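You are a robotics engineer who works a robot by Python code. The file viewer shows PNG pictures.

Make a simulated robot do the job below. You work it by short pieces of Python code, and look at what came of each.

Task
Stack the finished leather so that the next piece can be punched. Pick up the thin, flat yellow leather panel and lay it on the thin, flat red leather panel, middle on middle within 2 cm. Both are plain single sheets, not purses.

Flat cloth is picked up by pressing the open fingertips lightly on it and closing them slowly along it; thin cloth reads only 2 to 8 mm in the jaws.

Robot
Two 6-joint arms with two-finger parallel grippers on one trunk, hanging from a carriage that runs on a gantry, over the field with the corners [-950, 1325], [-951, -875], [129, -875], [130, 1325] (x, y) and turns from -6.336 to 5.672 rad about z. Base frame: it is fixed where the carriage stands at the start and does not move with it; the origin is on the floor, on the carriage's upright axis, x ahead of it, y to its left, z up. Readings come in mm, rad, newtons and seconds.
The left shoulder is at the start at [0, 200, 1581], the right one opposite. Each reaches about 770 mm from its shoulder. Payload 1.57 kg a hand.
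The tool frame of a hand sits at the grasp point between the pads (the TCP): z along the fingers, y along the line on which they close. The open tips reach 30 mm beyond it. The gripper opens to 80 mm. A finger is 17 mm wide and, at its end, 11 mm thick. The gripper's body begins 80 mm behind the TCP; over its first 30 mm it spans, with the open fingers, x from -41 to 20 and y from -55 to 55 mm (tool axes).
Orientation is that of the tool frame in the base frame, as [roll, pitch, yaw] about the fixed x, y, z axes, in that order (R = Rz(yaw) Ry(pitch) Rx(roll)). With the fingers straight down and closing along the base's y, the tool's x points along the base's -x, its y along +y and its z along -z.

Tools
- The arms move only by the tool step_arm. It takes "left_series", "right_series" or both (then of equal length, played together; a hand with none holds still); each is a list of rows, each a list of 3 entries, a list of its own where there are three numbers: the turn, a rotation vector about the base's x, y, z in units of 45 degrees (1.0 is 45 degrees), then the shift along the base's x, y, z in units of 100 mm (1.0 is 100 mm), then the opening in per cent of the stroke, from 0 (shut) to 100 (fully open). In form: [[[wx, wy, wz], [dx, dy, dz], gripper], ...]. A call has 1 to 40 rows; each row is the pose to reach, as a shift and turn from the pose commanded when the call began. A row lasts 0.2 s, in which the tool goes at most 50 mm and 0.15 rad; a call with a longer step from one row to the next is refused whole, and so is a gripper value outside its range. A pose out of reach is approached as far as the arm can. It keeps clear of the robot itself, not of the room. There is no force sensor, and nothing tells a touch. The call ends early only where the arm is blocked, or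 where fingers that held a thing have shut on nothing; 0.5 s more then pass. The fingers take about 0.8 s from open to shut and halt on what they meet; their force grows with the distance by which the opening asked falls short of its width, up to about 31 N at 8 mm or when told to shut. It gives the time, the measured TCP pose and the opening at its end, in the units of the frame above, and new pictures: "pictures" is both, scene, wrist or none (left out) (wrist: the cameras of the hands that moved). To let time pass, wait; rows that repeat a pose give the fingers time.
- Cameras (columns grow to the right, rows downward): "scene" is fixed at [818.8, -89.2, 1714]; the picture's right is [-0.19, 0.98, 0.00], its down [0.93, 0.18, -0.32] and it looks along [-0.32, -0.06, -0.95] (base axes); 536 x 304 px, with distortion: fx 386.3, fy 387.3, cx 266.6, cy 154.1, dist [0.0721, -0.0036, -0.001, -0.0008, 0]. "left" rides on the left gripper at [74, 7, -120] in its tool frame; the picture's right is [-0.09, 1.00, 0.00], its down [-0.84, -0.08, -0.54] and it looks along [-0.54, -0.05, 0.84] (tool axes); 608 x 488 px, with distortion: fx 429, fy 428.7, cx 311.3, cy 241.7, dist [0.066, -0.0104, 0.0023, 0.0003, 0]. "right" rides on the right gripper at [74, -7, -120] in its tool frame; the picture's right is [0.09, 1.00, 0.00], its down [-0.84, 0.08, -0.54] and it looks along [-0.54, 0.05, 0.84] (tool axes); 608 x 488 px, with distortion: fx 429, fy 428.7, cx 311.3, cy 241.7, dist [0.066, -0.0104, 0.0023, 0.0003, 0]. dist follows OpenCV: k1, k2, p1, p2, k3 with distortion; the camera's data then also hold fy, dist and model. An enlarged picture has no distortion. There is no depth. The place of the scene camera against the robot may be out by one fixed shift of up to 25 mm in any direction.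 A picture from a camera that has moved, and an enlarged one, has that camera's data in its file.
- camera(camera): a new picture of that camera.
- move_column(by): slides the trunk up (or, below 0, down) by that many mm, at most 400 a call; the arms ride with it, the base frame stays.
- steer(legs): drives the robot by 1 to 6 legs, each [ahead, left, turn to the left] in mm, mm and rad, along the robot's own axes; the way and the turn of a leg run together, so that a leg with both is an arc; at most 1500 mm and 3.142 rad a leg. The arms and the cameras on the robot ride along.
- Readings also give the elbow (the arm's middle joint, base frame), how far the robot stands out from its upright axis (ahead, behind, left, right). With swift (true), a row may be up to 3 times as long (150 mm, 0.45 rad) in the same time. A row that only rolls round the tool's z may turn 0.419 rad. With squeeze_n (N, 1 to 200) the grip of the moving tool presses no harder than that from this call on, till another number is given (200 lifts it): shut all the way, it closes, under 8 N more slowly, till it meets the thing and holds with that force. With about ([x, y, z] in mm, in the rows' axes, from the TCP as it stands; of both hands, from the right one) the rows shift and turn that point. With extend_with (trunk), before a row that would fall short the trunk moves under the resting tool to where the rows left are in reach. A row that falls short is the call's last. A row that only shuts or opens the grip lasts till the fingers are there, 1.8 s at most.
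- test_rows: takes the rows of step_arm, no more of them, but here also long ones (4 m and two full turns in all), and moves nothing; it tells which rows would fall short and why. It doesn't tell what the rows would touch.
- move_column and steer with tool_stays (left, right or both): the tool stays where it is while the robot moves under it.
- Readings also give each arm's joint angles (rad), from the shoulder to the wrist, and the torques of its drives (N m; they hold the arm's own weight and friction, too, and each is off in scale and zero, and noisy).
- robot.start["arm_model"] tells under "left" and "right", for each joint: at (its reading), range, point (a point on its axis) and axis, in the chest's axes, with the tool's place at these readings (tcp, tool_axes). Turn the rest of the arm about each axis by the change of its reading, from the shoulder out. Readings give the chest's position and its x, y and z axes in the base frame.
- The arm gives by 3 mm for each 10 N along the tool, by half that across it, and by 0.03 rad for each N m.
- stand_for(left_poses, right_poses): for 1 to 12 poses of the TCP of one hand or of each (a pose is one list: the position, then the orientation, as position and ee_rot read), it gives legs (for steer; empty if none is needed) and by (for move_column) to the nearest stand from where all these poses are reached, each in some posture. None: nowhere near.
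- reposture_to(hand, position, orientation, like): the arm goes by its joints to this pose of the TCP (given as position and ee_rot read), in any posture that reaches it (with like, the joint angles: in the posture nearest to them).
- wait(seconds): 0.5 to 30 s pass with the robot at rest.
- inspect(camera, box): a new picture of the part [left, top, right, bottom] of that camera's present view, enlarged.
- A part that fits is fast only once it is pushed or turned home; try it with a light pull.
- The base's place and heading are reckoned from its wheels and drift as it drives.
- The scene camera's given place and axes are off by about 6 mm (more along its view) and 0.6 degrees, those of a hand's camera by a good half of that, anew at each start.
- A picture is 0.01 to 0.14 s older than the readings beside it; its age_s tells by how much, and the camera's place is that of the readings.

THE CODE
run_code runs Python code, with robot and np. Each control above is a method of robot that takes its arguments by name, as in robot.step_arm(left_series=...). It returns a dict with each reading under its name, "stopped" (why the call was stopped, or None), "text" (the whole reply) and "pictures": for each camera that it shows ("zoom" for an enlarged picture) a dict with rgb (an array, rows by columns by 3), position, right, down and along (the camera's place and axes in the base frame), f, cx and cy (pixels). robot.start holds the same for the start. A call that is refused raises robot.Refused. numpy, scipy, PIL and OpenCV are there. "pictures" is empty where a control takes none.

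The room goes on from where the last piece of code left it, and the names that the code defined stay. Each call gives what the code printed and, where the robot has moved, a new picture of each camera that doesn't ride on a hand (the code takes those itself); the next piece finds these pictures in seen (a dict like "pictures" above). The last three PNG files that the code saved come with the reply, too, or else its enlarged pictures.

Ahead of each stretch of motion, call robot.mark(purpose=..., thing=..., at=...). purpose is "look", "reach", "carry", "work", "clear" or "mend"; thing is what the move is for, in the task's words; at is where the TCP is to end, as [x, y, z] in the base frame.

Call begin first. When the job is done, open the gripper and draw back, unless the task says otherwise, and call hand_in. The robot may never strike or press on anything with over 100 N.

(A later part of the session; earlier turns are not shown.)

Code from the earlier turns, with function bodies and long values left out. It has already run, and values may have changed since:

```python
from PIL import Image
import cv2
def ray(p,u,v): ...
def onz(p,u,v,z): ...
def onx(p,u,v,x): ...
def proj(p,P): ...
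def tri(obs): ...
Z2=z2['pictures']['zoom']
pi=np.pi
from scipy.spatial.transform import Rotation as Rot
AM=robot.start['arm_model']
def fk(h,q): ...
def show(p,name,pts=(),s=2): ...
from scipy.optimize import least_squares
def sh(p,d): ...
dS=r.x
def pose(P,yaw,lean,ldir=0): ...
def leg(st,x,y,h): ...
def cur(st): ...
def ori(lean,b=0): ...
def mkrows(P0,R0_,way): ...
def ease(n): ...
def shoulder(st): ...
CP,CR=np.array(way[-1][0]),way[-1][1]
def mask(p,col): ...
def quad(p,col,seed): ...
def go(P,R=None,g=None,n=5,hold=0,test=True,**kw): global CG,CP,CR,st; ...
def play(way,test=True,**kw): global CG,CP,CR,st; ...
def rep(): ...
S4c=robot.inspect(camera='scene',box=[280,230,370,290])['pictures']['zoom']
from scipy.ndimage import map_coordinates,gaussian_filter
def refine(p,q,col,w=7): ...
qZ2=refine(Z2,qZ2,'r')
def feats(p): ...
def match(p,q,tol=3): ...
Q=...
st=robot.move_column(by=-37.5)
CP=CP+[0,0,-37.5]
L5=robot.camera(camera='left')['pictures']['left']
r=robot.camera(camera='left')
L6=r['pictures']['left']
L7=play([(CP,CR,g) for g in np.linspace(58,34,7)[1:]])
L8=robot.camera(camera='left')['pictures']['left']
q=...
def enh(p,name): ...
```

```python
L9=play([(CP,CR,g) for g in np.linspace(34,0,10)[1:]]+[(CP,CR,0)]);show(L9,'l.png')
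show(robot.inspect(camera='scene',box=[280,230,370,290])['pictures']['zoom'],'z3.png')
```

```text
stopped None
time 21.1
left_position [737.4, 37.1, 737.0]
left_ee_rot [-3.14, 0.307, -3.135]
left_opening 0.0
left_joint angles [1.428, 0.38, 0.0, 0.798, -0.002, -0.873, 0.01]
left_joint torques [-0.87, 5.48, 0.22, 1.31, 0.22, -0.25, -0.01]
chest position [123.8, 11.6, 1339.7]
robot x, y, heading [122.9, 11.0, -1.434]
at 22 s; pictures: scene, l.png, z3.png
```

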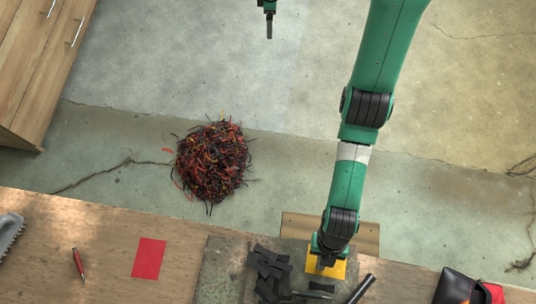

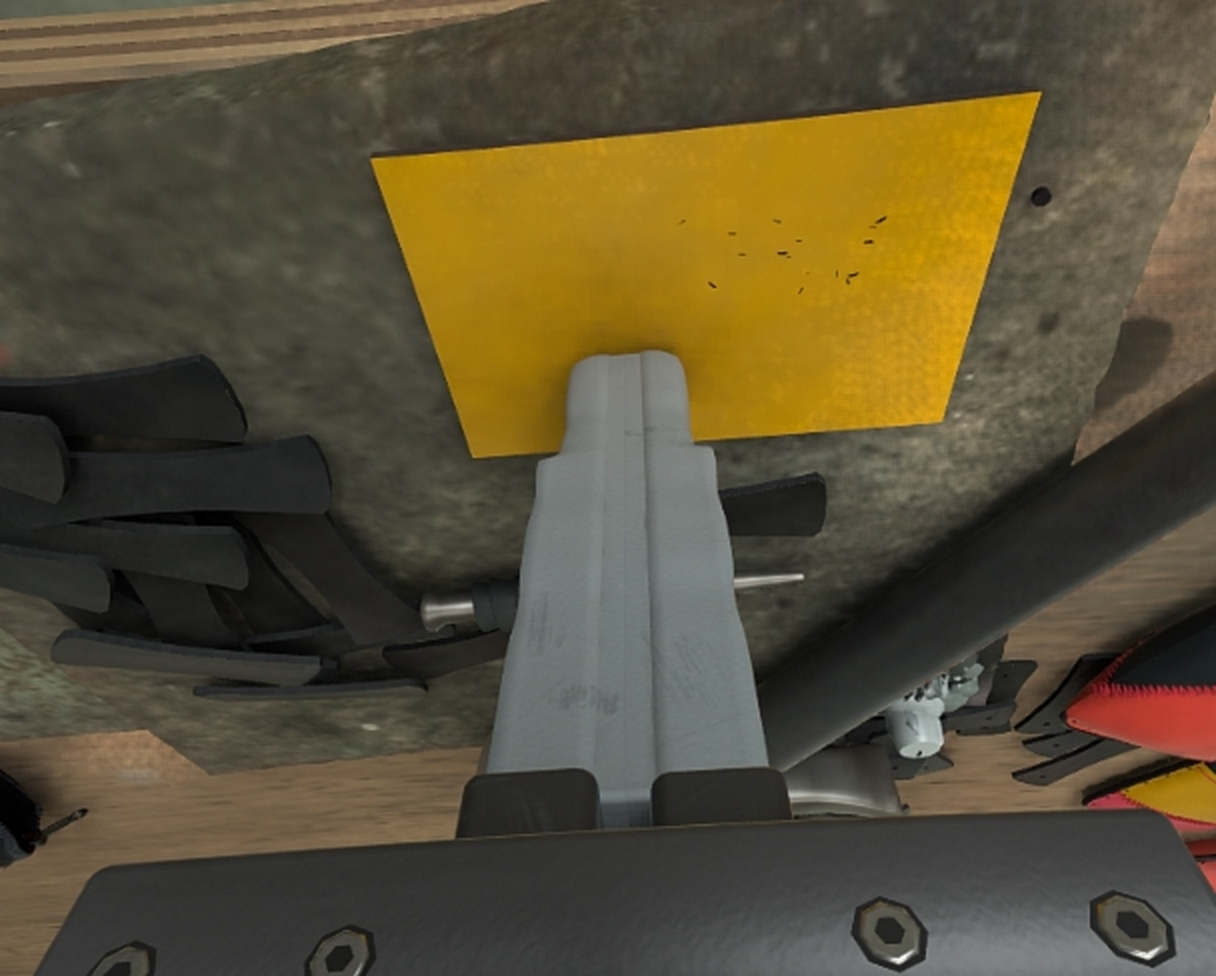

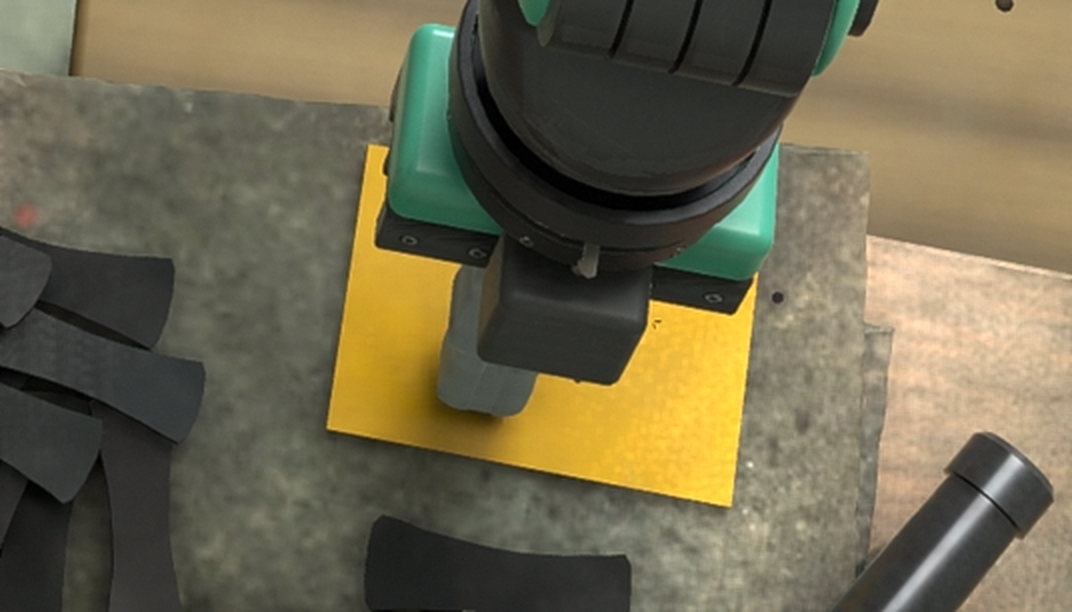

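```python
A=robot.inspect(camera='left',box=[160,45,260,125])['pictures']['zoom'];show(A,'z1.png')
B=robot.inspect(camera='left',box=[455,20,555,110])['pictures']['zoom'];show(B,'z2.png')
C=robot.inspect(camera='left',box=[265,150,365,230])['pictures']['zoom'];show(C,'z3.png')
for uv in [(0,70),(200,88),(380,104),(810,148),(868,152)]: print(onz(sh(S4c,dS),uv[0]/2,uv[1]/2,704))
```

```text
[693.14 -90.04 704.  ]
[687.84 -39.5  704.  ]
[683.03   5.86 704.  ]
[673.01 113.92 704.  ]
[671.19 128.38 704.  ]
at 24 s; pictures: z1.png, z2.png, z3.png
```

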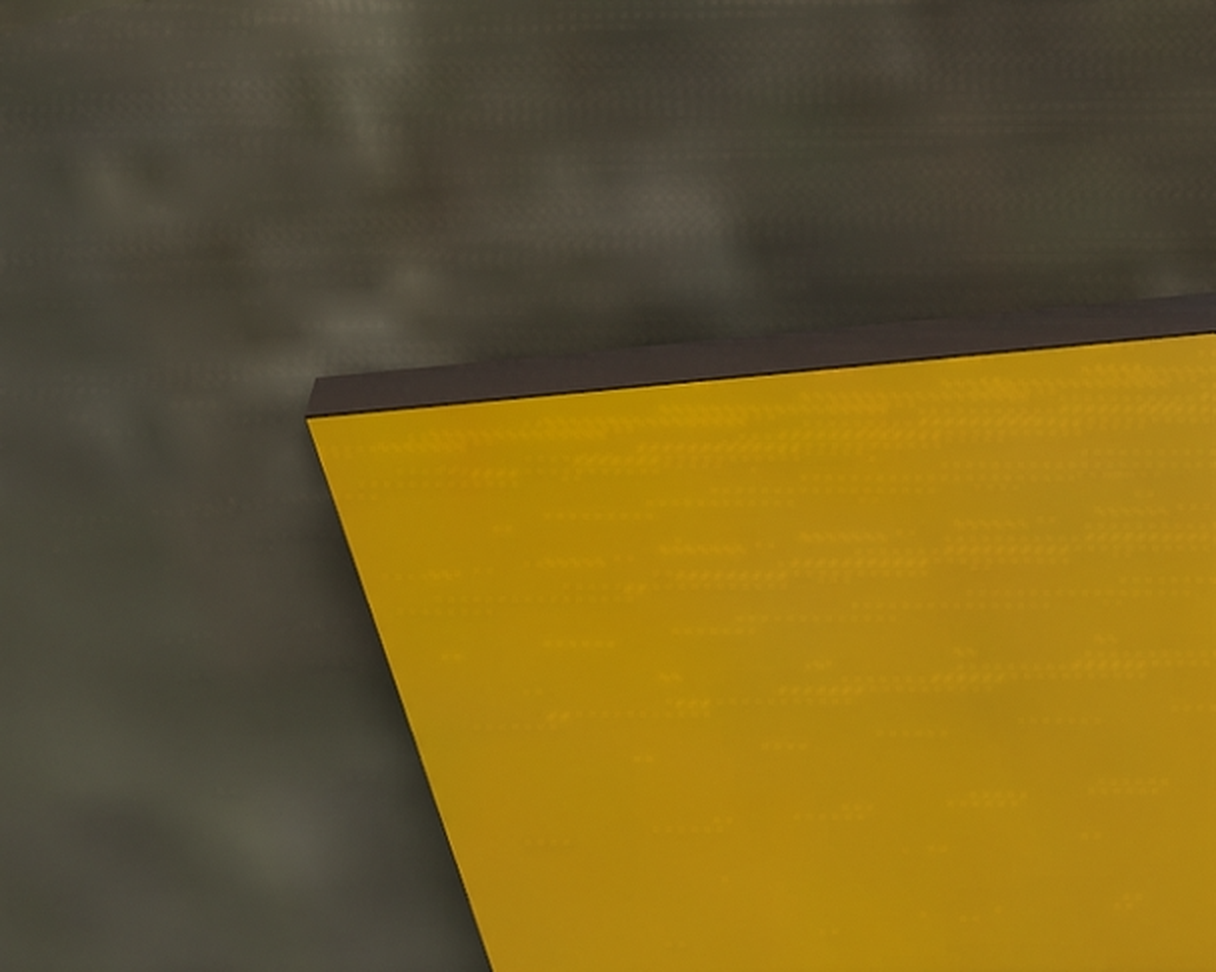

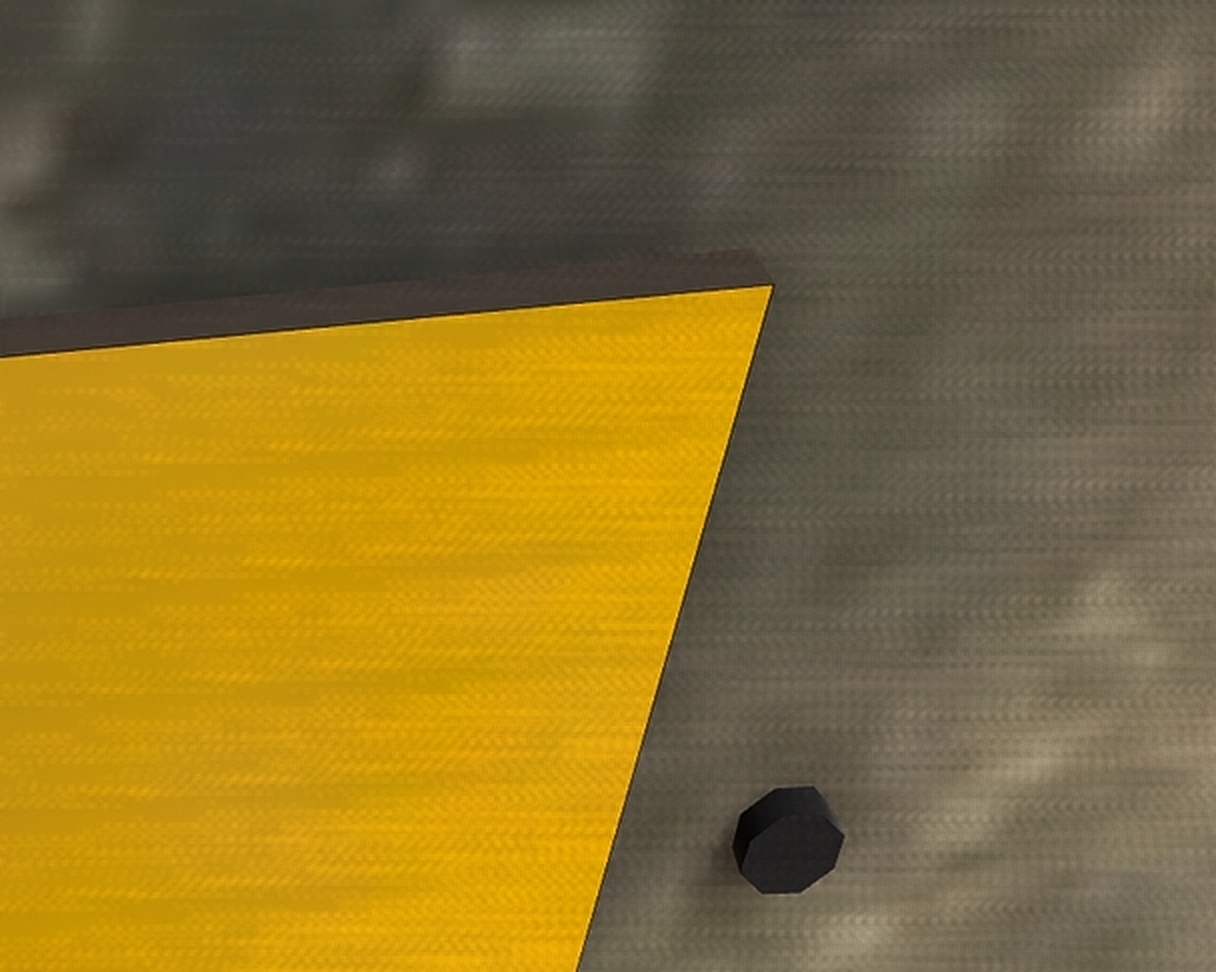

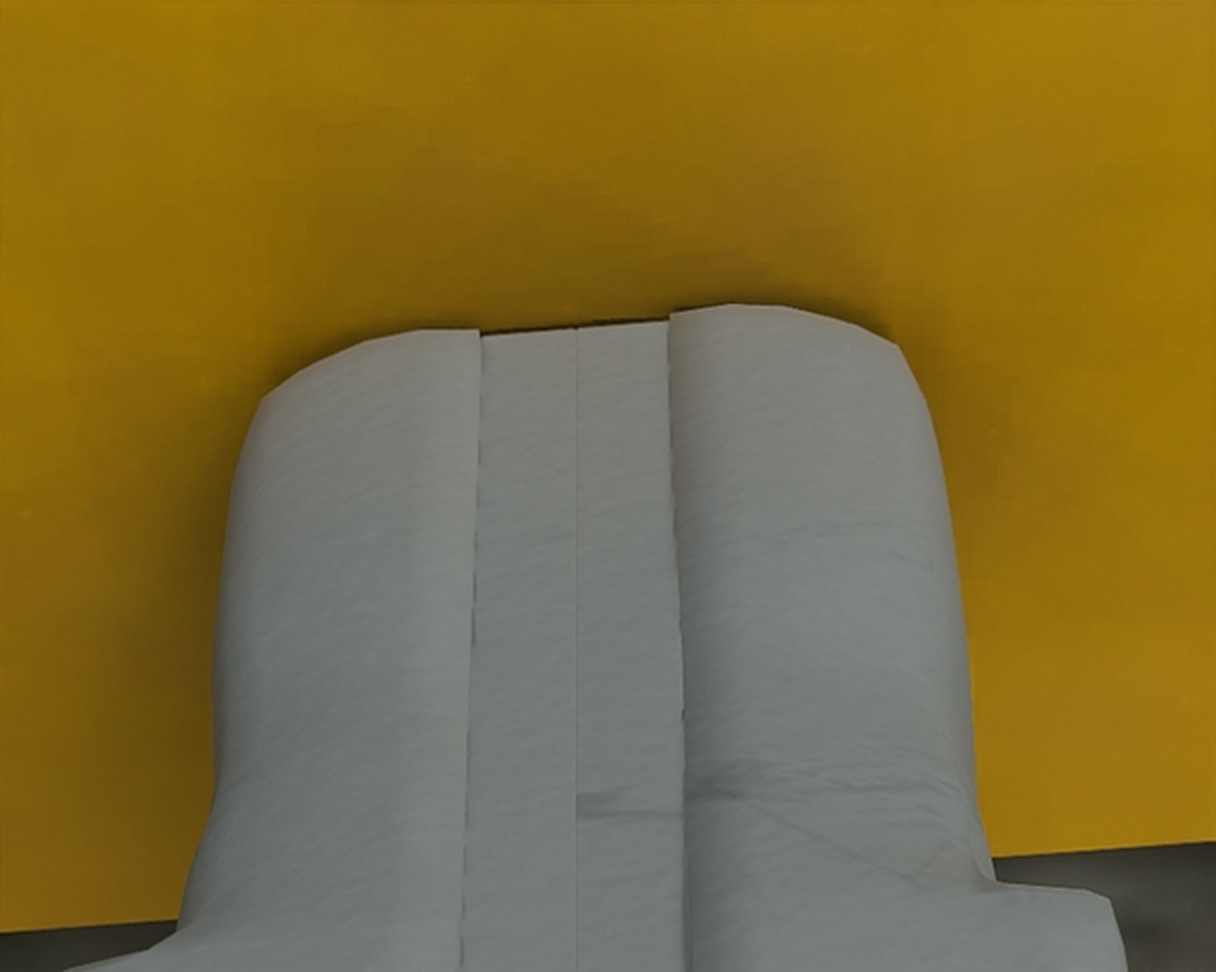

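```python
top=onz(A,306/2,418/2,705.8);print(top,onx(A,316/2,379/2,top[0]))
top=onz(B,773/2,284/2,705.8);print(top,onx(B,750/2,248/2,top[0]))
print(CP,shoulder(st))
def ori2(side,b,fwd=0): return Rot.from_rotvec([0,-fwd,0])*ori(side,b)
for side,fwd in ((0,0),(0.15,0),(0,0.04)):
  for x in (700,710,720,729):
    out=[]
    for dz in (-650,-640,-630,-620,-610,-605,-600,-595,-590,-585,-580,-570):
        P=[x,39+225*np.sin(side)+(30 if side else 0),1340.3+dz]
        t=robot.test_rows(left_series=mkrows(CP,CR,[(P,ori2(side,pi/2,fwd),80)]))['text']
        out.append((dz,'OK' if 'every row' in t else ('S' if 'stretched' in t else 'J')+t.split('short by ')[1].split(' mm')[0]+('*' if 'another posture' in t else '')))
    print(side,fwd,x,out)
```

```text
[699.05   2.57 705.8 ] [699.05   2.52 703.9 ]
[698.72 103.64 705.8 ] [698.72 103.68 703.74]
[733.   38.  733.5] [ 321.5    39.1  1339.84]
0 0 700 [(-650, 'S30.0'), (-640, 'S21.0'), (-630, 'S13.0'), (-620, 'S6.0'), (-610, 'J15.0*'), (-605, 'J21.0*'), (-600, 'J23.0*'), (-595, 'J26.0*'), (-590, 'J28.0*'), (-585, 'J31.0*'), (-580, 'J34.0'), (-570, 'J41.0')]
0 0 710 [(-650, 'S30.0'), (-640, 'S22.0'), (-630, 'S15.0'), (-620, 'S9.0'), (-610, 'S3.0'), (-605, 'OK'), (-600, 'J15.0*'), (-595, 'J18.0*'), (-590, 'J21.0*'), (-585, 'J24.0*'), (-580, 'J28.0*'), (-570, 'J35.0')]
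0 0 720 [(-650, 'S30.0'), (-640, 'S22.0'), (-630, 'S15.0'), (-620, 'S8.0'), (-610, 'S4.0'), (-605, 'S2.0'), (-600, 'S1.0'), (-595, 'OK'), (-590, 'J15.0*'), (-585, 'J19.0*'), (-580, 'J23.0*'), (-570, 'J31.0*')]
0 0 729 [(-650, 'S30.0'), (-640, 'S22.0'), (-630, 'S15.0'), (-620, 'S9.0'), (-610, 'S3.0'), (-605, 'S1.0'), (-600, 'S1.0'), (-595, 'S2.0'), (-590, 'J2.0'), (-585, 'J15.0'), (-580, 'J20.0*'), (-570, 'J29.0*')]
0.15 0 700 [(-650, 'S42.0'), (-640, 'S33.0'), (-630, 'S23.0'), (-620, 'S13.0'), (-610, 'OK'), (-605, 'J38.0*'), (-600, 'J43.0*'), (-595, 'J48.0*'), (-590, 'J51.0*'), (-585, 'J54.0*'), (-580, 'J57.0*'), (-570, 'J63.0')]
0.15 0 710 [(-650, 'S44.0'), (-640, 'S38.0'), (-630, 'S29.0'), (-620, 'S20.0'), (-610, 'S13.0'), (-605, 'S7.0'), (-600, 'J34.0'), (-595, 'J41.0*'), (-590, 'J46.0*'), (-585, 'J49.0*'), (-580, 'J52.0*'), (-570, 'J59.0')]
0.15 0 720 [(-650, 'S48.0'), (-640, 'S41.0'), (-630, 'S33.0'), (-620, 'S26.0'), (-610, 'S18.0'), (-605, 'S16.0'), (-600, 'S12.0'), (-595, 'J7.0'), (-590, 'J38.0'), (-585, 'J45.0*'), (-580, 'J48.0*'), (-570, 'J56.0*')]
0.15 0 729 [(-650, 'S51.0'), (-640, 'S43.0'), (-630, 'S38.0'), (-620, 'S31.0'), (-610, 'S24.0'), (-605, 'S22.0'), (-600, 'S18.0'), (-595, 'S14.0'), (-590, 'J12.0'), (-585, 'J38.0'), (-580, 'J43.0'), (-570, 'J53.0*')]
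0 0.04 700 [(-650, 'S26.0'), (-640, 'S17.0'), (-630, 'S7.0'), (-620, 'OK'), (-610, 'J16.0*'), (-605, 'J20.0*'), (-600, 'J23.0*'), (-595, 'J25.0*'), (-590, 'J28.0*'), (-585, 'J31.0'), (-580, 'J34.0'), (-570, 'J41.0')]
0 0.04 710 [(-650, 'S28.0'), (-640, 'S19.0'), (-630, 'S12.0'), (-620, 'S5.0'), (-610, 'OK'), (-605, 'J9.0*'), (-600, 'J15.0*'), (-595, 'J18.0*'), (-590, 'J21.0*'), (-585, 'J24.0*'), (-580, 'J28.0'), (-570, 'J35.0')]
0 0.04 720 [(-650, 'S29.0'), (-640, 'S20.0'), (-630, 'S13.0'), (-620, 'S7.0'), (-610, 'S3.0'), (-605, 'S1.0'), (-600, 'OK'), (-595, 'J11.0*'), (-590, 'J15.0*'), (-585, 'J19.0*'), (-580, 'J23.0*'), (-570, 'J31.0')]
0 0.04 729 [(-650, 'S29.0'), (-640, 'S21.0'), (-630, 'S14.0'), (-620, 'S8.0'), (-610, 'S3.0'), (-605, 'S1.0'), (-600, 'S1.0'), (-595, 'J2.0'), (-590, 'J10.0*'), (-585, 'J15.0*'), (-580, 'J20.0*'), (-570, 'J29.0*')]
at 24 s; pictures: scene
```

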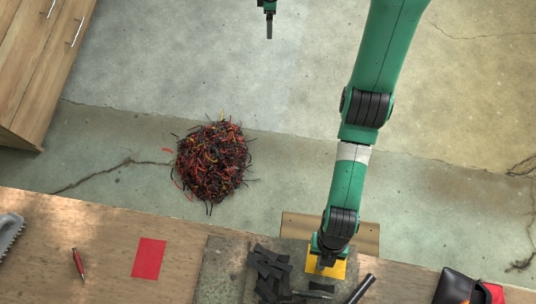

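```python
L10=robot.camera(camera='left')['pictures']['left']
q=refine(L10,quad(L10,'y',(400,150)),'y');Q=np.array([onz(L10,*c,705.8) for c in q]);print(Q,Q.mean(0))
print('tip',onz(C,577/2,326/2,705.8),st['left_position'])
RG=np.array(AM['left']['range']);idx=[0,1,3,4,5,6]
def ik(P,R,chest,h,q0):
    Rc=Rot.from_rotvec([0,0,h]);Pl=Rc.inv().apply(np.array(P)-chest);Rl=(Rc.inv()*R).as_matrix()
    def f(x):
        q=np.zeros(7);q[idx]=x;p,r,_=fk('left',q);return np.r_[(p-Pl)/300,Rot.from_matrix(r@Rl.T).as_rotvec()]
    s=least_squares(f,np.array(q0)[idx]);q=np.zeros(7);q[idx]=s.x
    return q,np.linalg.norm(s.fun),min(np.minimum(q-RG[:,0],RG[:,1]-q)[idx])
for th in (0.35,0.4,0.45,0.5):
  for cz in (1340,1280,1220):
    for b in (pi/2,-pi/2):
        s=np.sign(b)
        q,e,m=ik([729,54-s*5,735],ori(th,b),np.array([122.5,11.5,cz]),-1.434,[1.4,.4,0,.8,s*2.6,1.2,s*1.0])
        print('pick',th,cz,b>0,q,round(e,3),round(m,2))
for th in (0.4,0.45,0.5):
  for cy in (11,-40,-80,-120):
    for cz in (1220,1160,1100,1040):
        q,e,m=ik([801,-397,719],ori(th,0),np.array([126,cy,cz]),-1.434,[.7,.8,0,.8,2.6,1.2,2.])
        if e<1e-3: print('place',th,cy,cz,q,round(m,2))
```

```text
Traceback (most recent call last):
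  File "code23", line 2, in <module>
    q=refine(L10,quad(L10,'y',(400,150)),'y');Q=np.array([onz(L10,*c,705.8) for c in q]);print(Q,Q.mean(0))
                 ~~~~^^^^^^^^^^^^^^^^^^^
  File "code11", line 8, in quad
    assert len(a)==4,a
           ^^^^^^^^^
AssertionError: [[520.  48.]
 [185.  82.]
 [239. 228.]
 [321. 174.]
 [350. 220.]
 [450. 213.]]
at 24 s; pictures: none, as the robot has not moved
```

```python
q=refine(L10,[(185,80),(520,46),(471,211),(236,229)],'y');Q=np.array([onz(L10,*c,705.8) for c in q]);print(Q,Q.mean(0))
print('tip',onz(C,577/2,326/2,705.8),onz(L10,312.5,176.5,705.8),st['left_position'],L10['position'],C['position'])
RG=np.array(AM['left']['range']);idx=[0,1,3,4,5,6]
def ik(P,R,chest,h,q0):
    Rc=Rot.from_rotvec([0,0,h]);Pl=Rc.inv().apply(np.array(P)-chest);Rl=(Rc.inv()*R).as_matrix()
    def f(x):
        q=np.zeros(7);q[idx]=x;p,r,_=fk('left',q);return np.r_[(p-Pl)/300,Rot.from_matrix(r@Rl.T).as_rotvec()]
    s=least_squares(f,np.array(q0)[idx]);q=np.zeros(7);q[idx]=s.x
    return q,np.linalg.norm(s.fun),min(np.minimum(q-RG[:,0],RG[:,1]-q)[idx])
for th in (0.35,0.4,0.45,0.5):
  for cz in (1340,1280,1220):
    for b in (pi/2,-pi/2):
        s=np.sign(b)
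        q,e,m=ik([729,54-s*5,735],ori(th,b),np.array([122.5,11.5,cz]),-1.434,[1.4,.4,0,.8,s*2.6,1.2,s*1.0])
        print('pick',th,cz,b>0,q,round(e,3),round(m,2))
for th in (0.4,0.45,0.5):
  for cy in (11,-40,-80,-120):
    for cz in (1220,1160,1100,1040):
        q,e,m=ik([801,-397,719],ori(th,0),np.array([126,cy,cz]),-1.434,[.7,.8,0,.8,2.6,1.2,2.])
        if e<1e-3: print('place',th,cy,cz,q,round(m,2))
```

```text
[[699.25   2.48 705.8 ]
 [698.87 103.43 705.8 ]
 [769.02 103.52 705.8 ]
 [769.23   2.86 705.8 ]] [734.09  53.07 705.8 ]
tip [742.84  38.6  705.8 ] [742.62  38.63 705.8 ] [737.4, 37.1, 737.0] [631.1  44.3 831.3] [631.1  44.3 831.3]
pick 0.35 1340 True [ 1.28  0.69  0.    0.25  2.74  1.   -1.19] 0.084 0.12
pick 0.35 1340 False [ 1.66  0.7   0.    0.25 -2.75  1.02  1.13] 0.096 0.11
pick 0.35 1280 True [ 1.27  0.61  0.    0.65  2.79  1.33 -1.31] 0.0 0.08
pick 0.35 1280 False [ 1.67  0.66  0.    0.54 -2.79  1.31  1.23] 0.0 0.07
pick 0.35 1220 True [ 1.27  0.51  0.    1.09  2.8   1.65 -1.43] 0.0 0.07
pick 0.35 1220 False [ 1.67  0.54  0.    1.04 -2.8   1.66  1.35] 0.0 0.06
pick 0.4 1340 True [ 1.25  0.69  0.    0.25  2.69  1.01 -1.14] 0.095 0.17
pick 0.4 1340 False [ 1.68  0.69  0.    0.25 -2.71  1.04  1.09] 0.109 0.16
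pick 0.4 1280 True [ 1.25  0.64  0.    0.56  2.73  1.31 -1.26] 0.0 0.13
pick 0.4 1280 False [ 1.69  0.73  0.    0.38 -2.73  1.24  1.15] 0.0 0.13
pick 0.4 1220 True [ 1.25  0.52  0.    1.05  2.75  1.65 -1.4 ] 0.0 0.11
pick 0.4 1220 False [ 1.69  0.56  0.    0.99 -2.75  1.65  1.32] 0.0 0.11
pick 0.45 1340 True [ 1.23  0.68  0.    0.25  2.64  1.03 -1.1 ] 0.108 0.22
pick 0.45 1340 False [ 1.71  0.69  0.    0.25 -2.66  1.06  1.05] 0.123 0.16
pick 0.45 1280 True [ 1.22  0.7   0.    0.42  2.68  1.26 -1.18] 0.0 0.18
pick 0.45 1280 False [ 1.71  0.78  0.    0.25 -2.68  1.2   1.08] 0.011 0.15
pick 0.45 1220 True [ 1.22  0.54  0.    1.01  2.7   1.64 -1.37] 0.0 0.16
pick 0.45 1220 False [ 1.72  0.57  0.    0.94 -2.71  1.64  1.29] 0.0 0.15
pick 0.5 1340 True [ 1.21  0.68  0.    0.25  2.6   1.05 -1.06] 0.122 0.22
pick 0.5 1340 False [ 1.73  0.69  0.    0.25 -2.62  1.08  1.01] 0.138 0.14
pick 0.5 1280 True [ 1.2   0.77  0.    0.25  2.62  1.19 -1.1 ] 0.009 0.22
pick 0.5 1280 False [ 1.74  0.78  0.    0.25 -2.64  1.22  1.05] 0.026 0.13
pick 0.5 1220 True [ 1.2   0.55  0.    0.96  2.66  1.63 -1.34] 0.0 0.21
pick 0.5 1220 False [ 1.74  0.6   0.    0.88 -2.67  1.63  1.26] 0.0 0.13
place 0.4 -80 1040 [0.71 1.08 0.   0.64 2.88 1.41 3.87] -0.86
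place 0.4 -120 1100 [0.77 0.89 0.   0.78 2.89 1.36 3.82] -0.82
place 0.4 -120 1040 [0.77 0.92 0.   0.98 2.9  1.58 3.76] -0.76
place 0.45 -80 1100 [0.7  1.13 0.   0.25 2.8  1.06 4.  ] -1.0
place 0.45 -80 1040 [0.7  1.02 0.   0.75 2.84 1.43 3.87] -0.87
place 0.45 -120 1160 [0.76 1.05 0.   0.15 2.78 0.87 4.01] -1.0
place 0.45 -120 1100 [0.76 0.84 0.   0.86 2.86 1.35 3.83] -0.83
place 0.45 -120 1040 [0.76 0.88 0.   1.05 2.87 1.56 3.77] -0.77
place 0.5 -80 1100 [ 0.68  1.23  0.   -0.02  2.7   0.88  4.12] -1.12
place 0.5 -80 1040 [0.68 0.97 0.   0.83 2.81 1.43 3.88] -0.87
place 0.5 -120 1160 [ 0.75  1.11  0.   -0.03  2.67  0.74  4.13] -1.12
place 0.5 -120 1100 [0.75 0.8  0.   0.92 2.82 1.34 3.84] -0.84
place 0.5 -120 1040 [0.75 0.84 0.   1.11 2.83 1.55 3.78] -0.77
at 24 s; pictures: none, as the robot has not moved
```

```python
chest=np.array([122.5,11.5,1340.5]);h=-1.434;Rh=Rot.from_rotvec([0,0,h])
for lean,P1 in ((0.65,[733,42,805]),(0.8,[730,42,810])):
    qa,e,m=ik(P1,ori(lean),chest,h,[1.43,.38,0,.8,0,-.87,0]);print(qa,e,m)
    qb,e,m=ik([730,58,810],ori(0.35,-pi/2),chest,h,[1.67,.6,0,.8,-2.79,1.48,1.3]);print(qb,e,m)
    for s in np.linspace(0,1,9):
        p,r,pts=fk('left',qa+(qb-qa)*s)
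        print(round(s,2),Rh.apply(p+r@[0,0,30])+chest,Rh.apply(p+r@[74,7,-120])+chest)
way=[]
for s in ease(7):
    way.append((CP+(np.array([733,42,805])-CP)*s,ori(0.3+0.35*s**1.2),80*np.clip((s-0.2)/0.8,0,1) if s>0.3 else 0))
print(robot.test_rows(left_series=mkrows(CP,CR,way))['text'],[round(w[2]) for w in way])
```

```text
[ 1.45  0.04  0.    1.44  0.01 -0.83 -0.02] 1.9419075934325304e-13 0.1319927648719439
[ 1.67  0.61  0.    0.71 -2.8   1.41  1.27] 2.4918637849468635e-09 0.06536911821431968
0.0 [751.16  42.   781.12] [601.47  49.   855.75]
0.12 [817.29 102.72 834.88] [653.5   87.81 866.13]
0.25 [869.85 118.53 900.91] [702.89 114.83 889.38]
0.38 [906.26  91.19 950.43] [746.13 124.16 914.44]
0.5 [922.12  39.14 962.57] [778.68 118.7  929.1 ]
0.62 [912.49 -10.23 932.75] [795.55 109.42 926.78]
0.75 [874.66 -31.5  874.58] [793.21 110.11 911.14]
0.88 [810.92 -11.1  814.58] [771.86 130.11 895.57]
1.0 [730.    47.71 781.82] [737.   168.66 897.35]
[ 1.45 -0.04  0.    1.45  0.02 -0.61 -0.02] 7.75445948467677e-14 0.3460192269730067
[ 1.67  0.61  0.    0.71 -2.8   1.41  1.27] 2.4918637849468635e-09 0.06536911821431968
0.0 [751.52  42.   789.1 ] [592.36  49.   840.52]
0.12 [811.86  88.25 843.16] [644.9   83.81 854.58]
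0.25 [859.25  92.58 902.95] [694.11 105.39 878.7 ]
0.38 [890.72  60.81 943.69] [736.42 110.86 902.32]
0.5 [902.61  11.77 949.3 ] [767.71 104.9  915.31]
0.62 [891.62 -29.8  918.2 ] [784.06  98.38 913.3 ]
0.75 [856.63 -42.35 863.86] [783.14 103.44 900.87]
0.88 [800.32 -15.2  809.96] [765.81 127.45 890.49]
1.0 [730.    47.71 781.82] [737.   168.66 897.35]
every row is in reach [0, 0, 21, 39, 56, 70, 80]
at 24 s; pictures: scene
```

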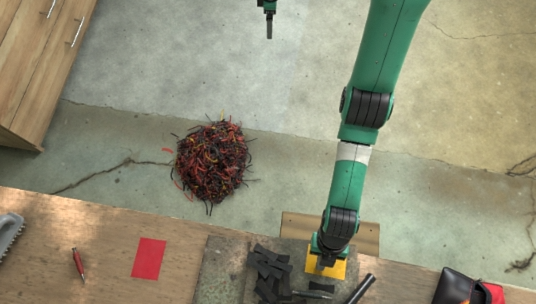

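```python
robot.mark(purpose='mend',thing='yellow leather panel',at=[730,56,810])
L11=play(way)
Rp=ori(0.35,-pi/2)
try:
    st=robot.reposture_to(hand='left',position=[730,56,810],orientation=[float(x) for x in Rp.as_euler('xyz')],like=[float(x) for x in qb]);rep()
    CP,CR=np.array([730,56,810.]),Rp
except robot.Refused as e: print('refused',e)
L12=robot.camera(camera='left')['pictures']['left'];st12=st;show(L11,'z1.png',s=1);show(L12,'l.png')
```

```text
stopped None
time 25.5
left_position [732.8, 41.3, 804.0]
left_ee_rot [3.141, 0.647, -3.141]
left_opening 79.9
left_joint angles [1.44, 0.042, 0.0, 1.435, 0.005, -0.829, -0.009]
left_joint torques [-0.13, 6.27, 0.08, 5.31, 0.1, 0.62, -0.03]
chest position [122.8, 11.8, 1340.9]
robot x, y, heading [122.9, 10.9, -1.434]
stopped None
time 29.2
left_position [729.5, 56.1, 810.8]
left_ee_rot [-3.14, 0.351, 1.577]
left_opening 79.9
left_joint angles [1.66, 0.606, 0.0, 0.721, -2.796, 1.419, 1.279]
left_joint torques [-1.01, 12.56, -0.02, 3.86, 0.27, 0.0, 0.03]
chest position [122.9, 11.7, 1340.6]
robot x, y, heading [122.9, 10.9, -1.434]
at 29 s; pictures: scene, z1.png, l.png
```

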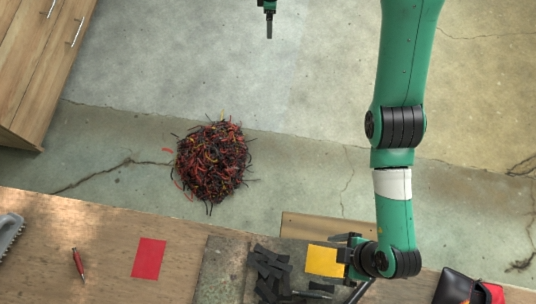

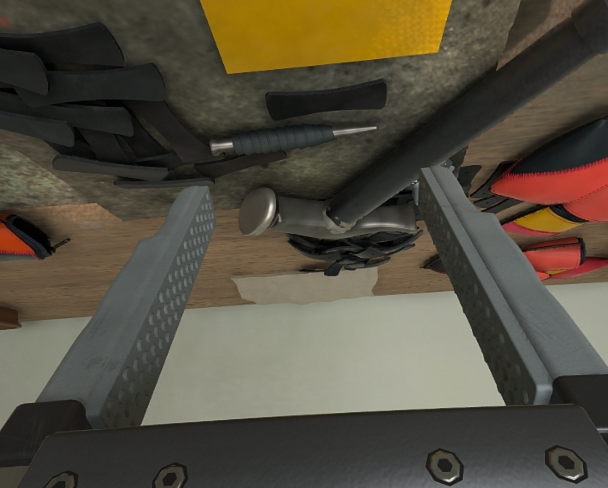

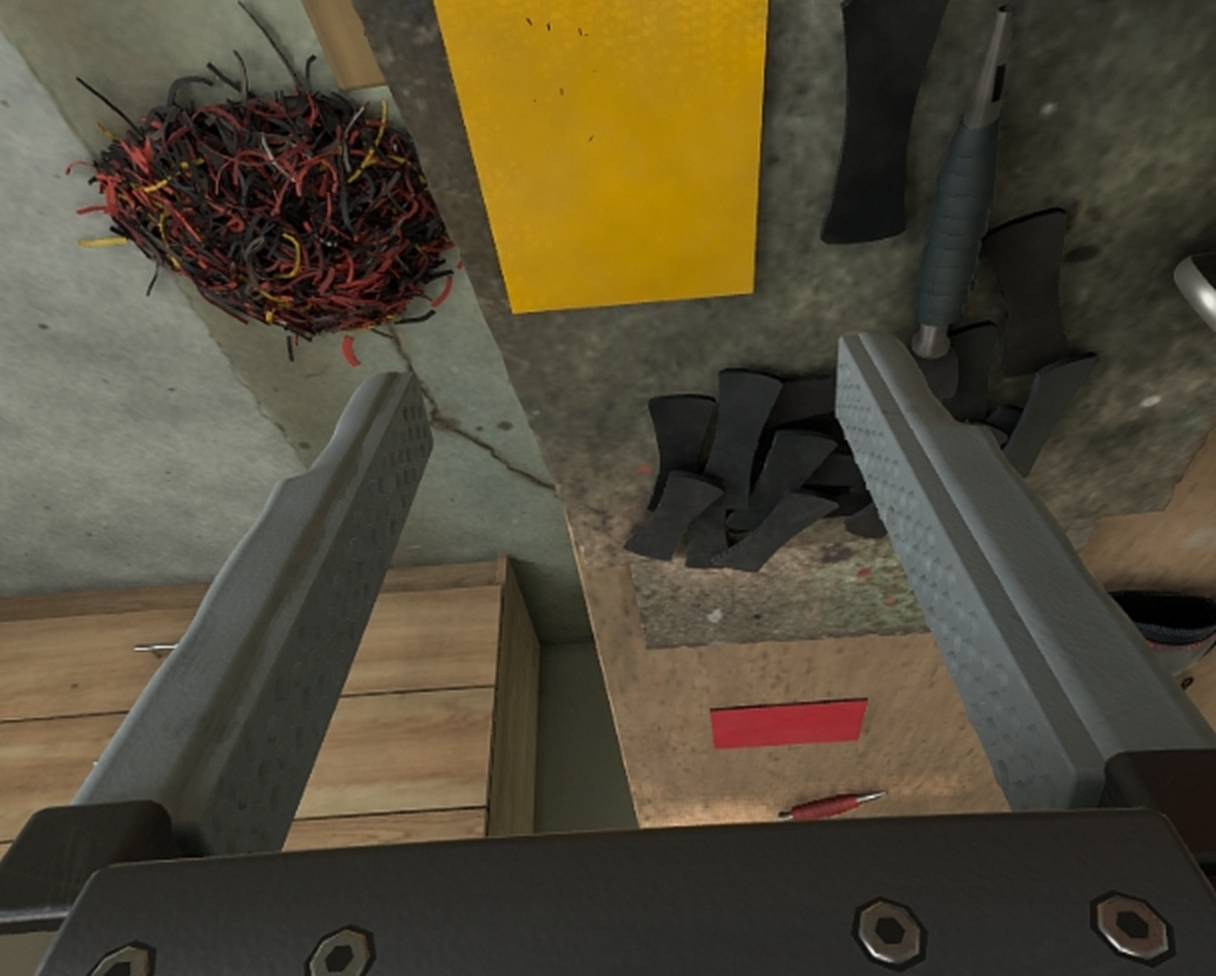

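```python
q=refine(L12,[(219,6),(383,6),(376,146),(256,157)],'y',w=4)
for z in (705,707):
    Q=np.array([onz(L12,*c,z) for c in q]);print(Q,Q.mean(0))
P,R=cur(st)
print('tips',[onz(L12,u/2-.25,v/2-.25,P[2]-30.3) for u,v in ((414,373),(839,337))])
Rz=robot.inspect(camera='left',box=[335,325,455,400])['pictures']['zoom'];show(Rz,'z1.png',s=1)
qR=refine(Rz,quad(Rz,'r',(304,244)),'r');print(qR)
# zoom corner order: near-left(x small,y big), near-right, far-right, far-left
for i,j in ((0,1),(1,2),(2,3),(3,0)): print(tri([(Rz,*qR[i]),(sh(Z2,dS),*qZ2[j])]))
S12=robot.inspect(camera='scene',box=[290,220,390,290])['pictures']['zoom'];show(S12,'z2.png')
for dz in (-10,-20,-30,-40): print(dz,robot.test_rows(left_series=mkrows(CP,CR,[(CP+[0,0,dz],CR,80)]))['text'])
```

```text
[[693.44  82.58 705.  ]
 [763.82  75.92 705.  ]
 [764.06  -0.47 705.  ]
 [693.85  -0.62 705.  ]] [728.79  39.35 705.  ]
[[693.87  83.46 707.  ]
 [763.52  76.87 707.  ]
 [763.76   1.27 707.  ]
 [694.28   1.12 707.  ]] [728.86  40.68 707.  ]
tips [array([688.49,  52.16, 780.5 ]), array([769.12,  52.75, 780.5 ])]
[[100.92 210.19]
 [500.4  180.11]
 [475.61 280.02]
 [112.7  305.93]]
(array([ 753.5 , -364.76,  682.13]), [np.float64(0.30749780551919137), np.float64(0.30749780551933087)])
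(array([ 852.76, -360.03,  682.32]), [np.float64(0.650074347298606), np.float64(0.6500743472985892)])
(array([ 856.16, -429.84,  681.79]), [np.float64(0.7547130390322957), np.float64(0.7547130390324306)])
(array([ 756.86, -434.49,  681.61]), [np.float64(0.4703097879539619), np.float64(0.4703097879537626)])
-10 every row is in reach
-20 every row is in reach
-30 left hand would fall short: row 1 (row 1: the arm is stretched; short by 6.0 mm and 0.0 rad; the last pose is in reach with the trunk moved by -100.0 mm; with extend_with the robot looks for a place from which the rows are in reach)
-40 left hand would fall short: row 1 (row 1: the arm is stretched; short by 16.0 mm and 0.0 rad; the last pose is in reach with the trunk moved by -100.0 mm; with extend_with the robot looks for a place from which the rows are in reach)
at 29 s; pictures: scene, z1.png, z2.png
```

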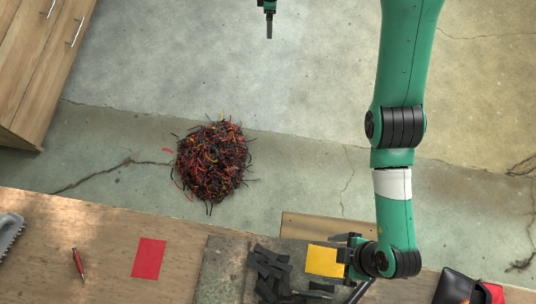

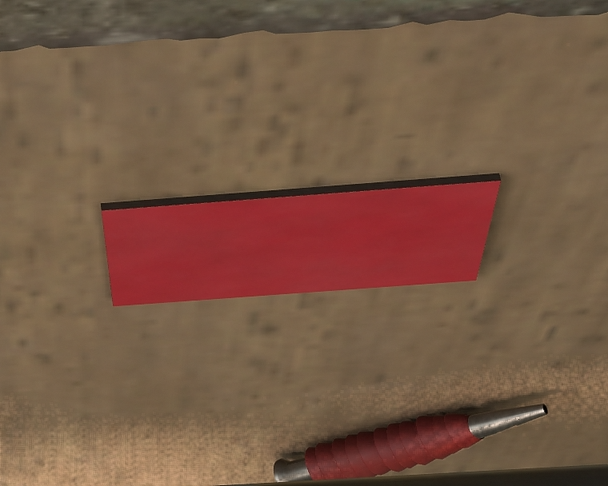

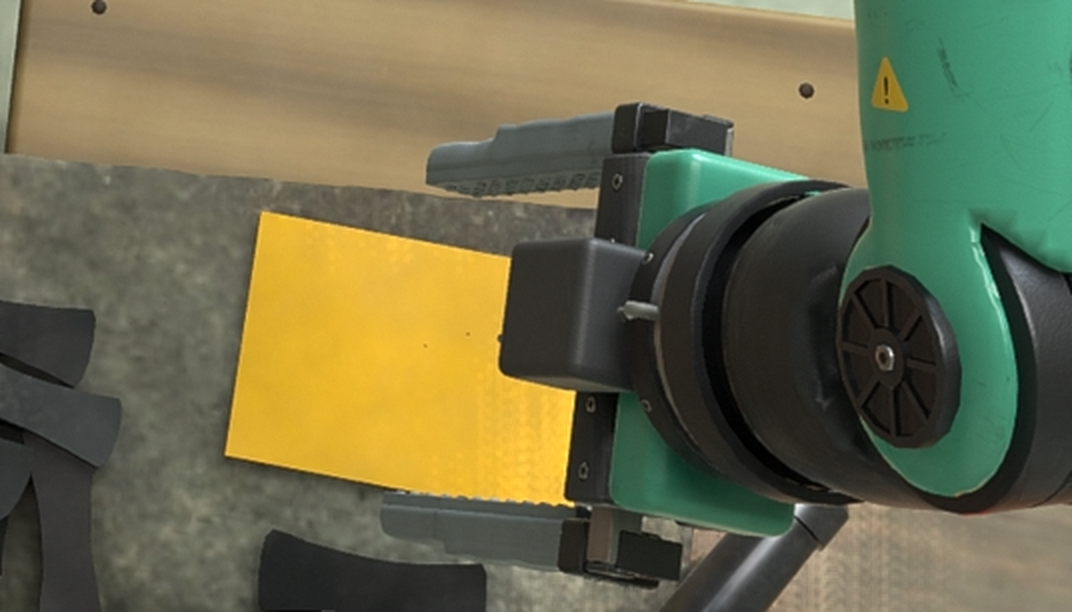

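```python
robot.mark(purpose='reach',thing='yellow leather panel',at=[730,56,734])
st=robot.move_column(by=-76.5);rep();CP=CP+[0,0,-76.5]
L13=robot.camera(camera='left')['pictures']['left'];st13=st;show(L13,'l.png')
show(robot.inspect(camera='left',box=[165,145,265,225])['pictures']['zoom'],'z1.png',s=1)
show(robot.inspect(camera='left',box=[365,130,465,210])['pictures']['zoom'],'z2.png',s=1)
```

```text
stopped None
time 30.7
left_position [730.2, 55.5, 734.0]
left_ee_rot [-3.142, 0.353, 1.575]
left_opening 79.2
left_joint angles [1.66, 0.607, 0.0, 0.724, -2.794, 1.422, 1.279]
left_joint torques [-0.48, 10.94, 0.04, 3.14, 0.01, -0.39, -0.03]
chest position [122.6, 11.1, 1264.5]
robot x, y, heading [122.9, 11.0, -1.434]
at 31 s; pictures: scene, l.png, z1.png, z2.png
```

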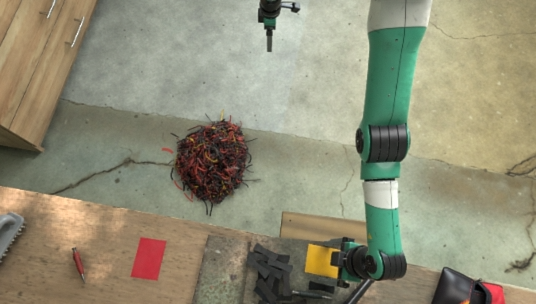

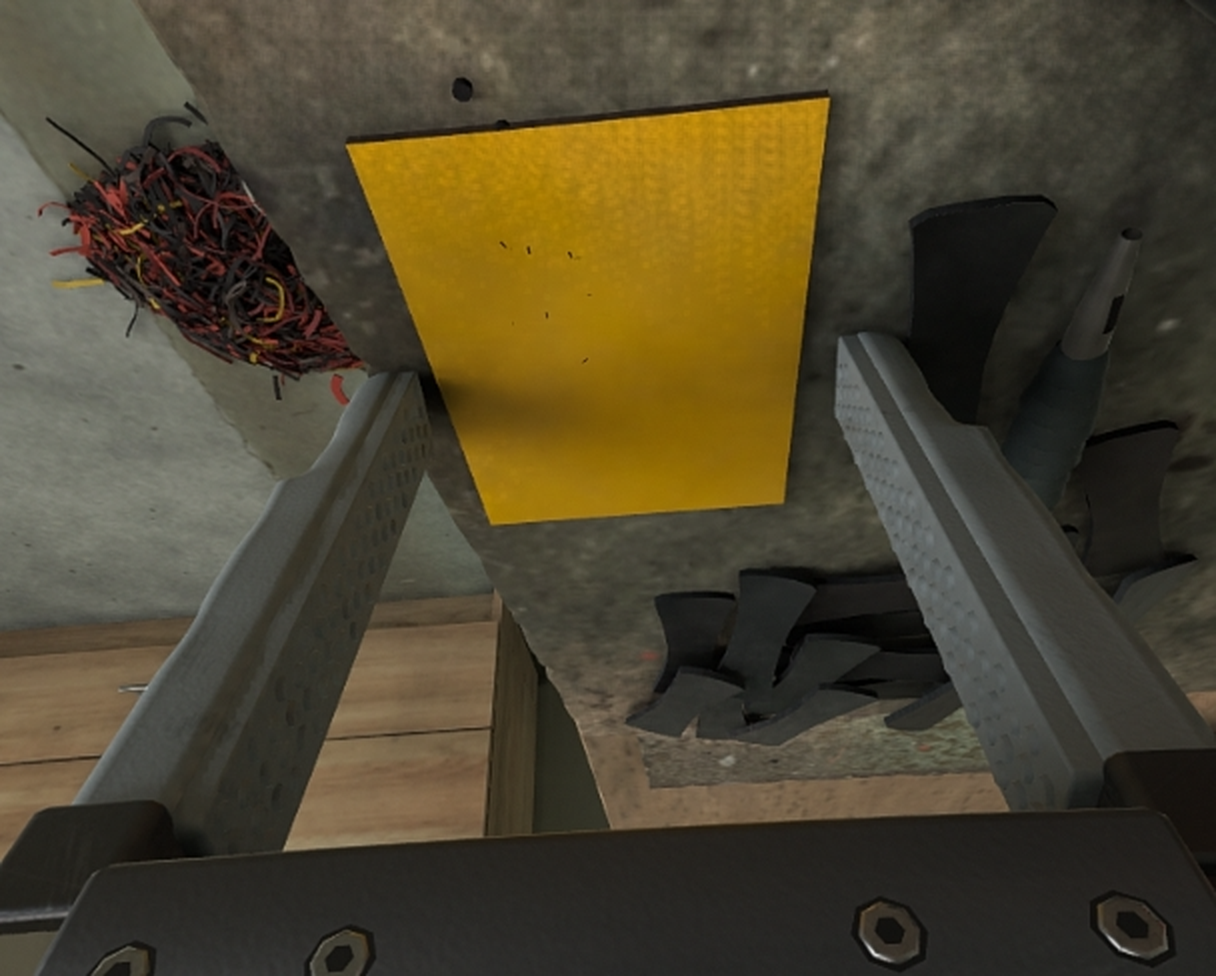

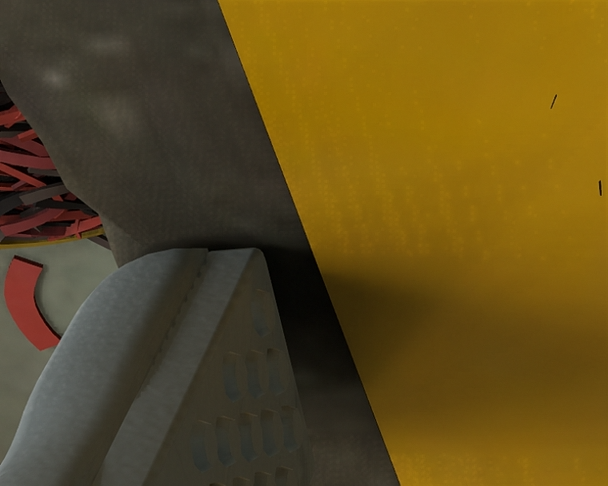

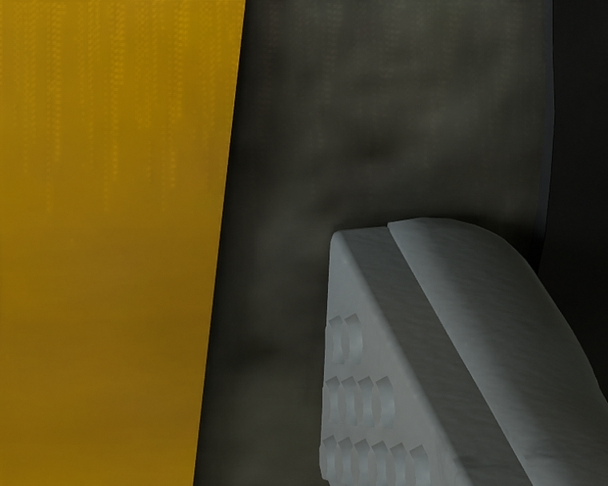

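```python
def pnp(p,q,w,hh):
    K=np.array([[p['f'],0,p['cx']],[0,p.get('fy',p['f']),p['cy']],[0,0,1.]])
    obj=np.array([[-w/2,-hh/2,0],[w/2,-hh/2,0],[w/2,hh/2,0],[-w/2,hh/2,0.]])
    ok,rv,tv=cv2.solvePnP(obj,np.array(q,float),K,np.array(p.get('dist',np.zeros(5)),float))
    return Rot.from_rotvec(rv[:,0]),tv[:,0]   # plate z points away from camera (down)
def camray(p,u,v): d=ray(p,u,v);return np.array([d@p['right'],d@p['down'],d@p['along']])
Ra,ta=pnp(L10,refine(L10,[(185,80),(520,46),(471,211),(236,229)],'y'),100,70)
d=camray(L10,312.5,176.5);n=Ra.apply([0,0,1]);tipc=d*(ta@n)/(d@n);print('tip in cam',tipc,'on plate',Ra.inv().apply(tipc-ta))
for p,q0,w,hh in ((L6,[(191,84),(522,49),(474,214),(237,232)],100,70),(L8,[(188,80),(523,45),(473,209),(234,228)],100,70),(L13,[(173,72),(414,48),(392,251),(246,262)],70,100)):
    Rb,tb=pnp(p,refine(p,q0,'y',w=4),w,hh)
    ycam=np.array([0.996,-0.0757,-0.0482])
    print([Rb.inv().apply(tipc+s*35*ycam-tb) for s in (-1,0,1)])
```

```text
tip in cam [  0.46 -25.07 164.94] on plate [-14.35   8.41  -0.  ]
[array([-50.56,   6.58,  -0.11]), array([-15.56,   6.71,  -0.  ]), array([19.44,  6.85,  0.11])]
[array([-50.13,   8.16,   0.  ]), array([-15.13,   8.27,   0.03]), array([19.87,  8.38,  0.06])]
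[array([-32.99,  -1.73,   1.64]), array([ 2.01, -1.65,  1.69]), array([37.01, -1.58,  1.75])]
at 31 s; pictures: none, as the robot has not moved
```

```python
L14=play([(CP,CR,g) for g in (76,72,68,64,60,60)],squeeze_n=10);show(L14,'l.png')
def plate(p,q0=[(178,72),(419,48),(396,251),(250,262)]):
    Rb,tb=pnp(p,refine(p,refine(p,q0,'y',w=9),'y',w=3),70,100)
    print('tips on plate',[Rb.inv().apply(tipc+s*35*ycam-tb) for s in (-1,0,1)])
    M=np.array([p['right'],p['down'],p['along']]).T;print('normal',M@Rb.apply([0,0,-1]),'xaxis',M@Rb.apply([1,0,0]),'centre',p['position']+M@tb)
plate(L14)
```

```text
stopped None
time 32.8
left_position [731.1, 57.0, 734.9]
left_ee_rot [3.142, 0.347, 1.571]
left_opening 69.6
left_joint angles [1.656, 0.609, 0.0, 0.723, -2.798, 1.421, 1.281]
left_joint torques [-0.54, 10.34, -0.02, 2.88, -0.07, -0.16, -0.01]
chest position [122.7, 11.1, 1264.5]
robot x, y, heading [122.9, 11.0, -1.434]
tips on plate [array([-34.81,  -1.97,   1.6 ]), array([ 0.19, -1.91,  1.67]), array([35.19, -1.84,  1.74])]
normal [-0.   -0.01  1.  ] xaxis [1. 0. 0.] centre [732.19  47.92 706.65]
at 33 s; pictures: scene, l.png
```

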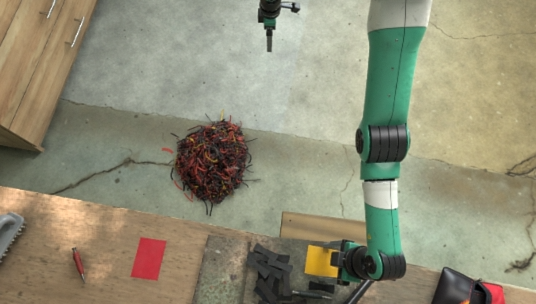

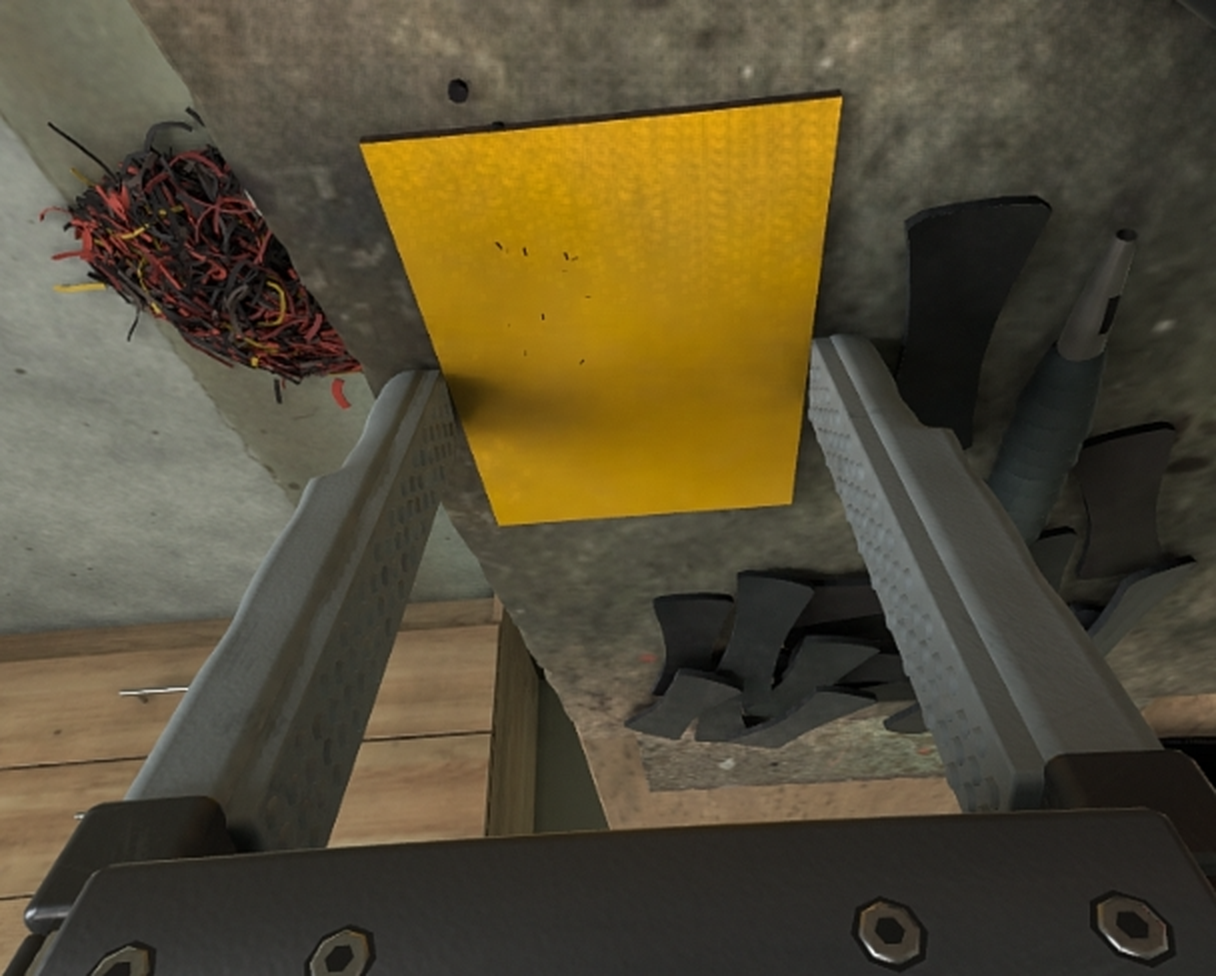

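```python
robot.mark(purpose='carry',thing='yellow leather panel',at=[805,-392,713])
A0=CP.copy();A1=A0+[0,0,85];A2=np.array([803,-50,838.])
way=[((1-s)**2*A0+2*s*(1-s)*A1+s*s*A2,ori(0.35,-pi/2+0.047*s*s),60) for s in (3*(np.arange(1,12)/11)**2-2*(np.arange(1,12)/11)**3)]
print(ik(A2,way[-1][1],np.array(st['chest position']),h,st['left_joint angles']))
L15=play(way);st15=st;show(L15,'l.png');plate(L15)
```

```text
(array([ 1.41,  0.82,  0.  ,  0.76, -2.79,  1.55,  1.64]), np.float64(2.557527068010746e-10), np.float64(0.06988922898005345))
stopped None
time 35.5
left_position [802.3, -50.1, 839.2]
left_ee_rot [-3.14, 0.355, 1.619]
left_opening 69.6
left_joint angles [1.408, 0.815, 0.0, 0.763, -2.789, 1.555, 1.642]
left_joint torques [-0.66, 13.81, 0.05, 4.76, 0.41, 0.04, 0.03]
chest position [122.4, 11.1, 1264.5]
robot x, y, heading [122.9, 11.0, -1.434]
tips on plate [array([-34.81,  -1.97,   1.58]), array([ 0.19, -1.93,  1.63]), array([35.19, -1.88,  1.67])]
normal [-0. -0.  1.] xaxis [1.   0.05 0.  ] centre [802.91 -56.08 808.65]
at 36 s; pictures: scene, l.png
```

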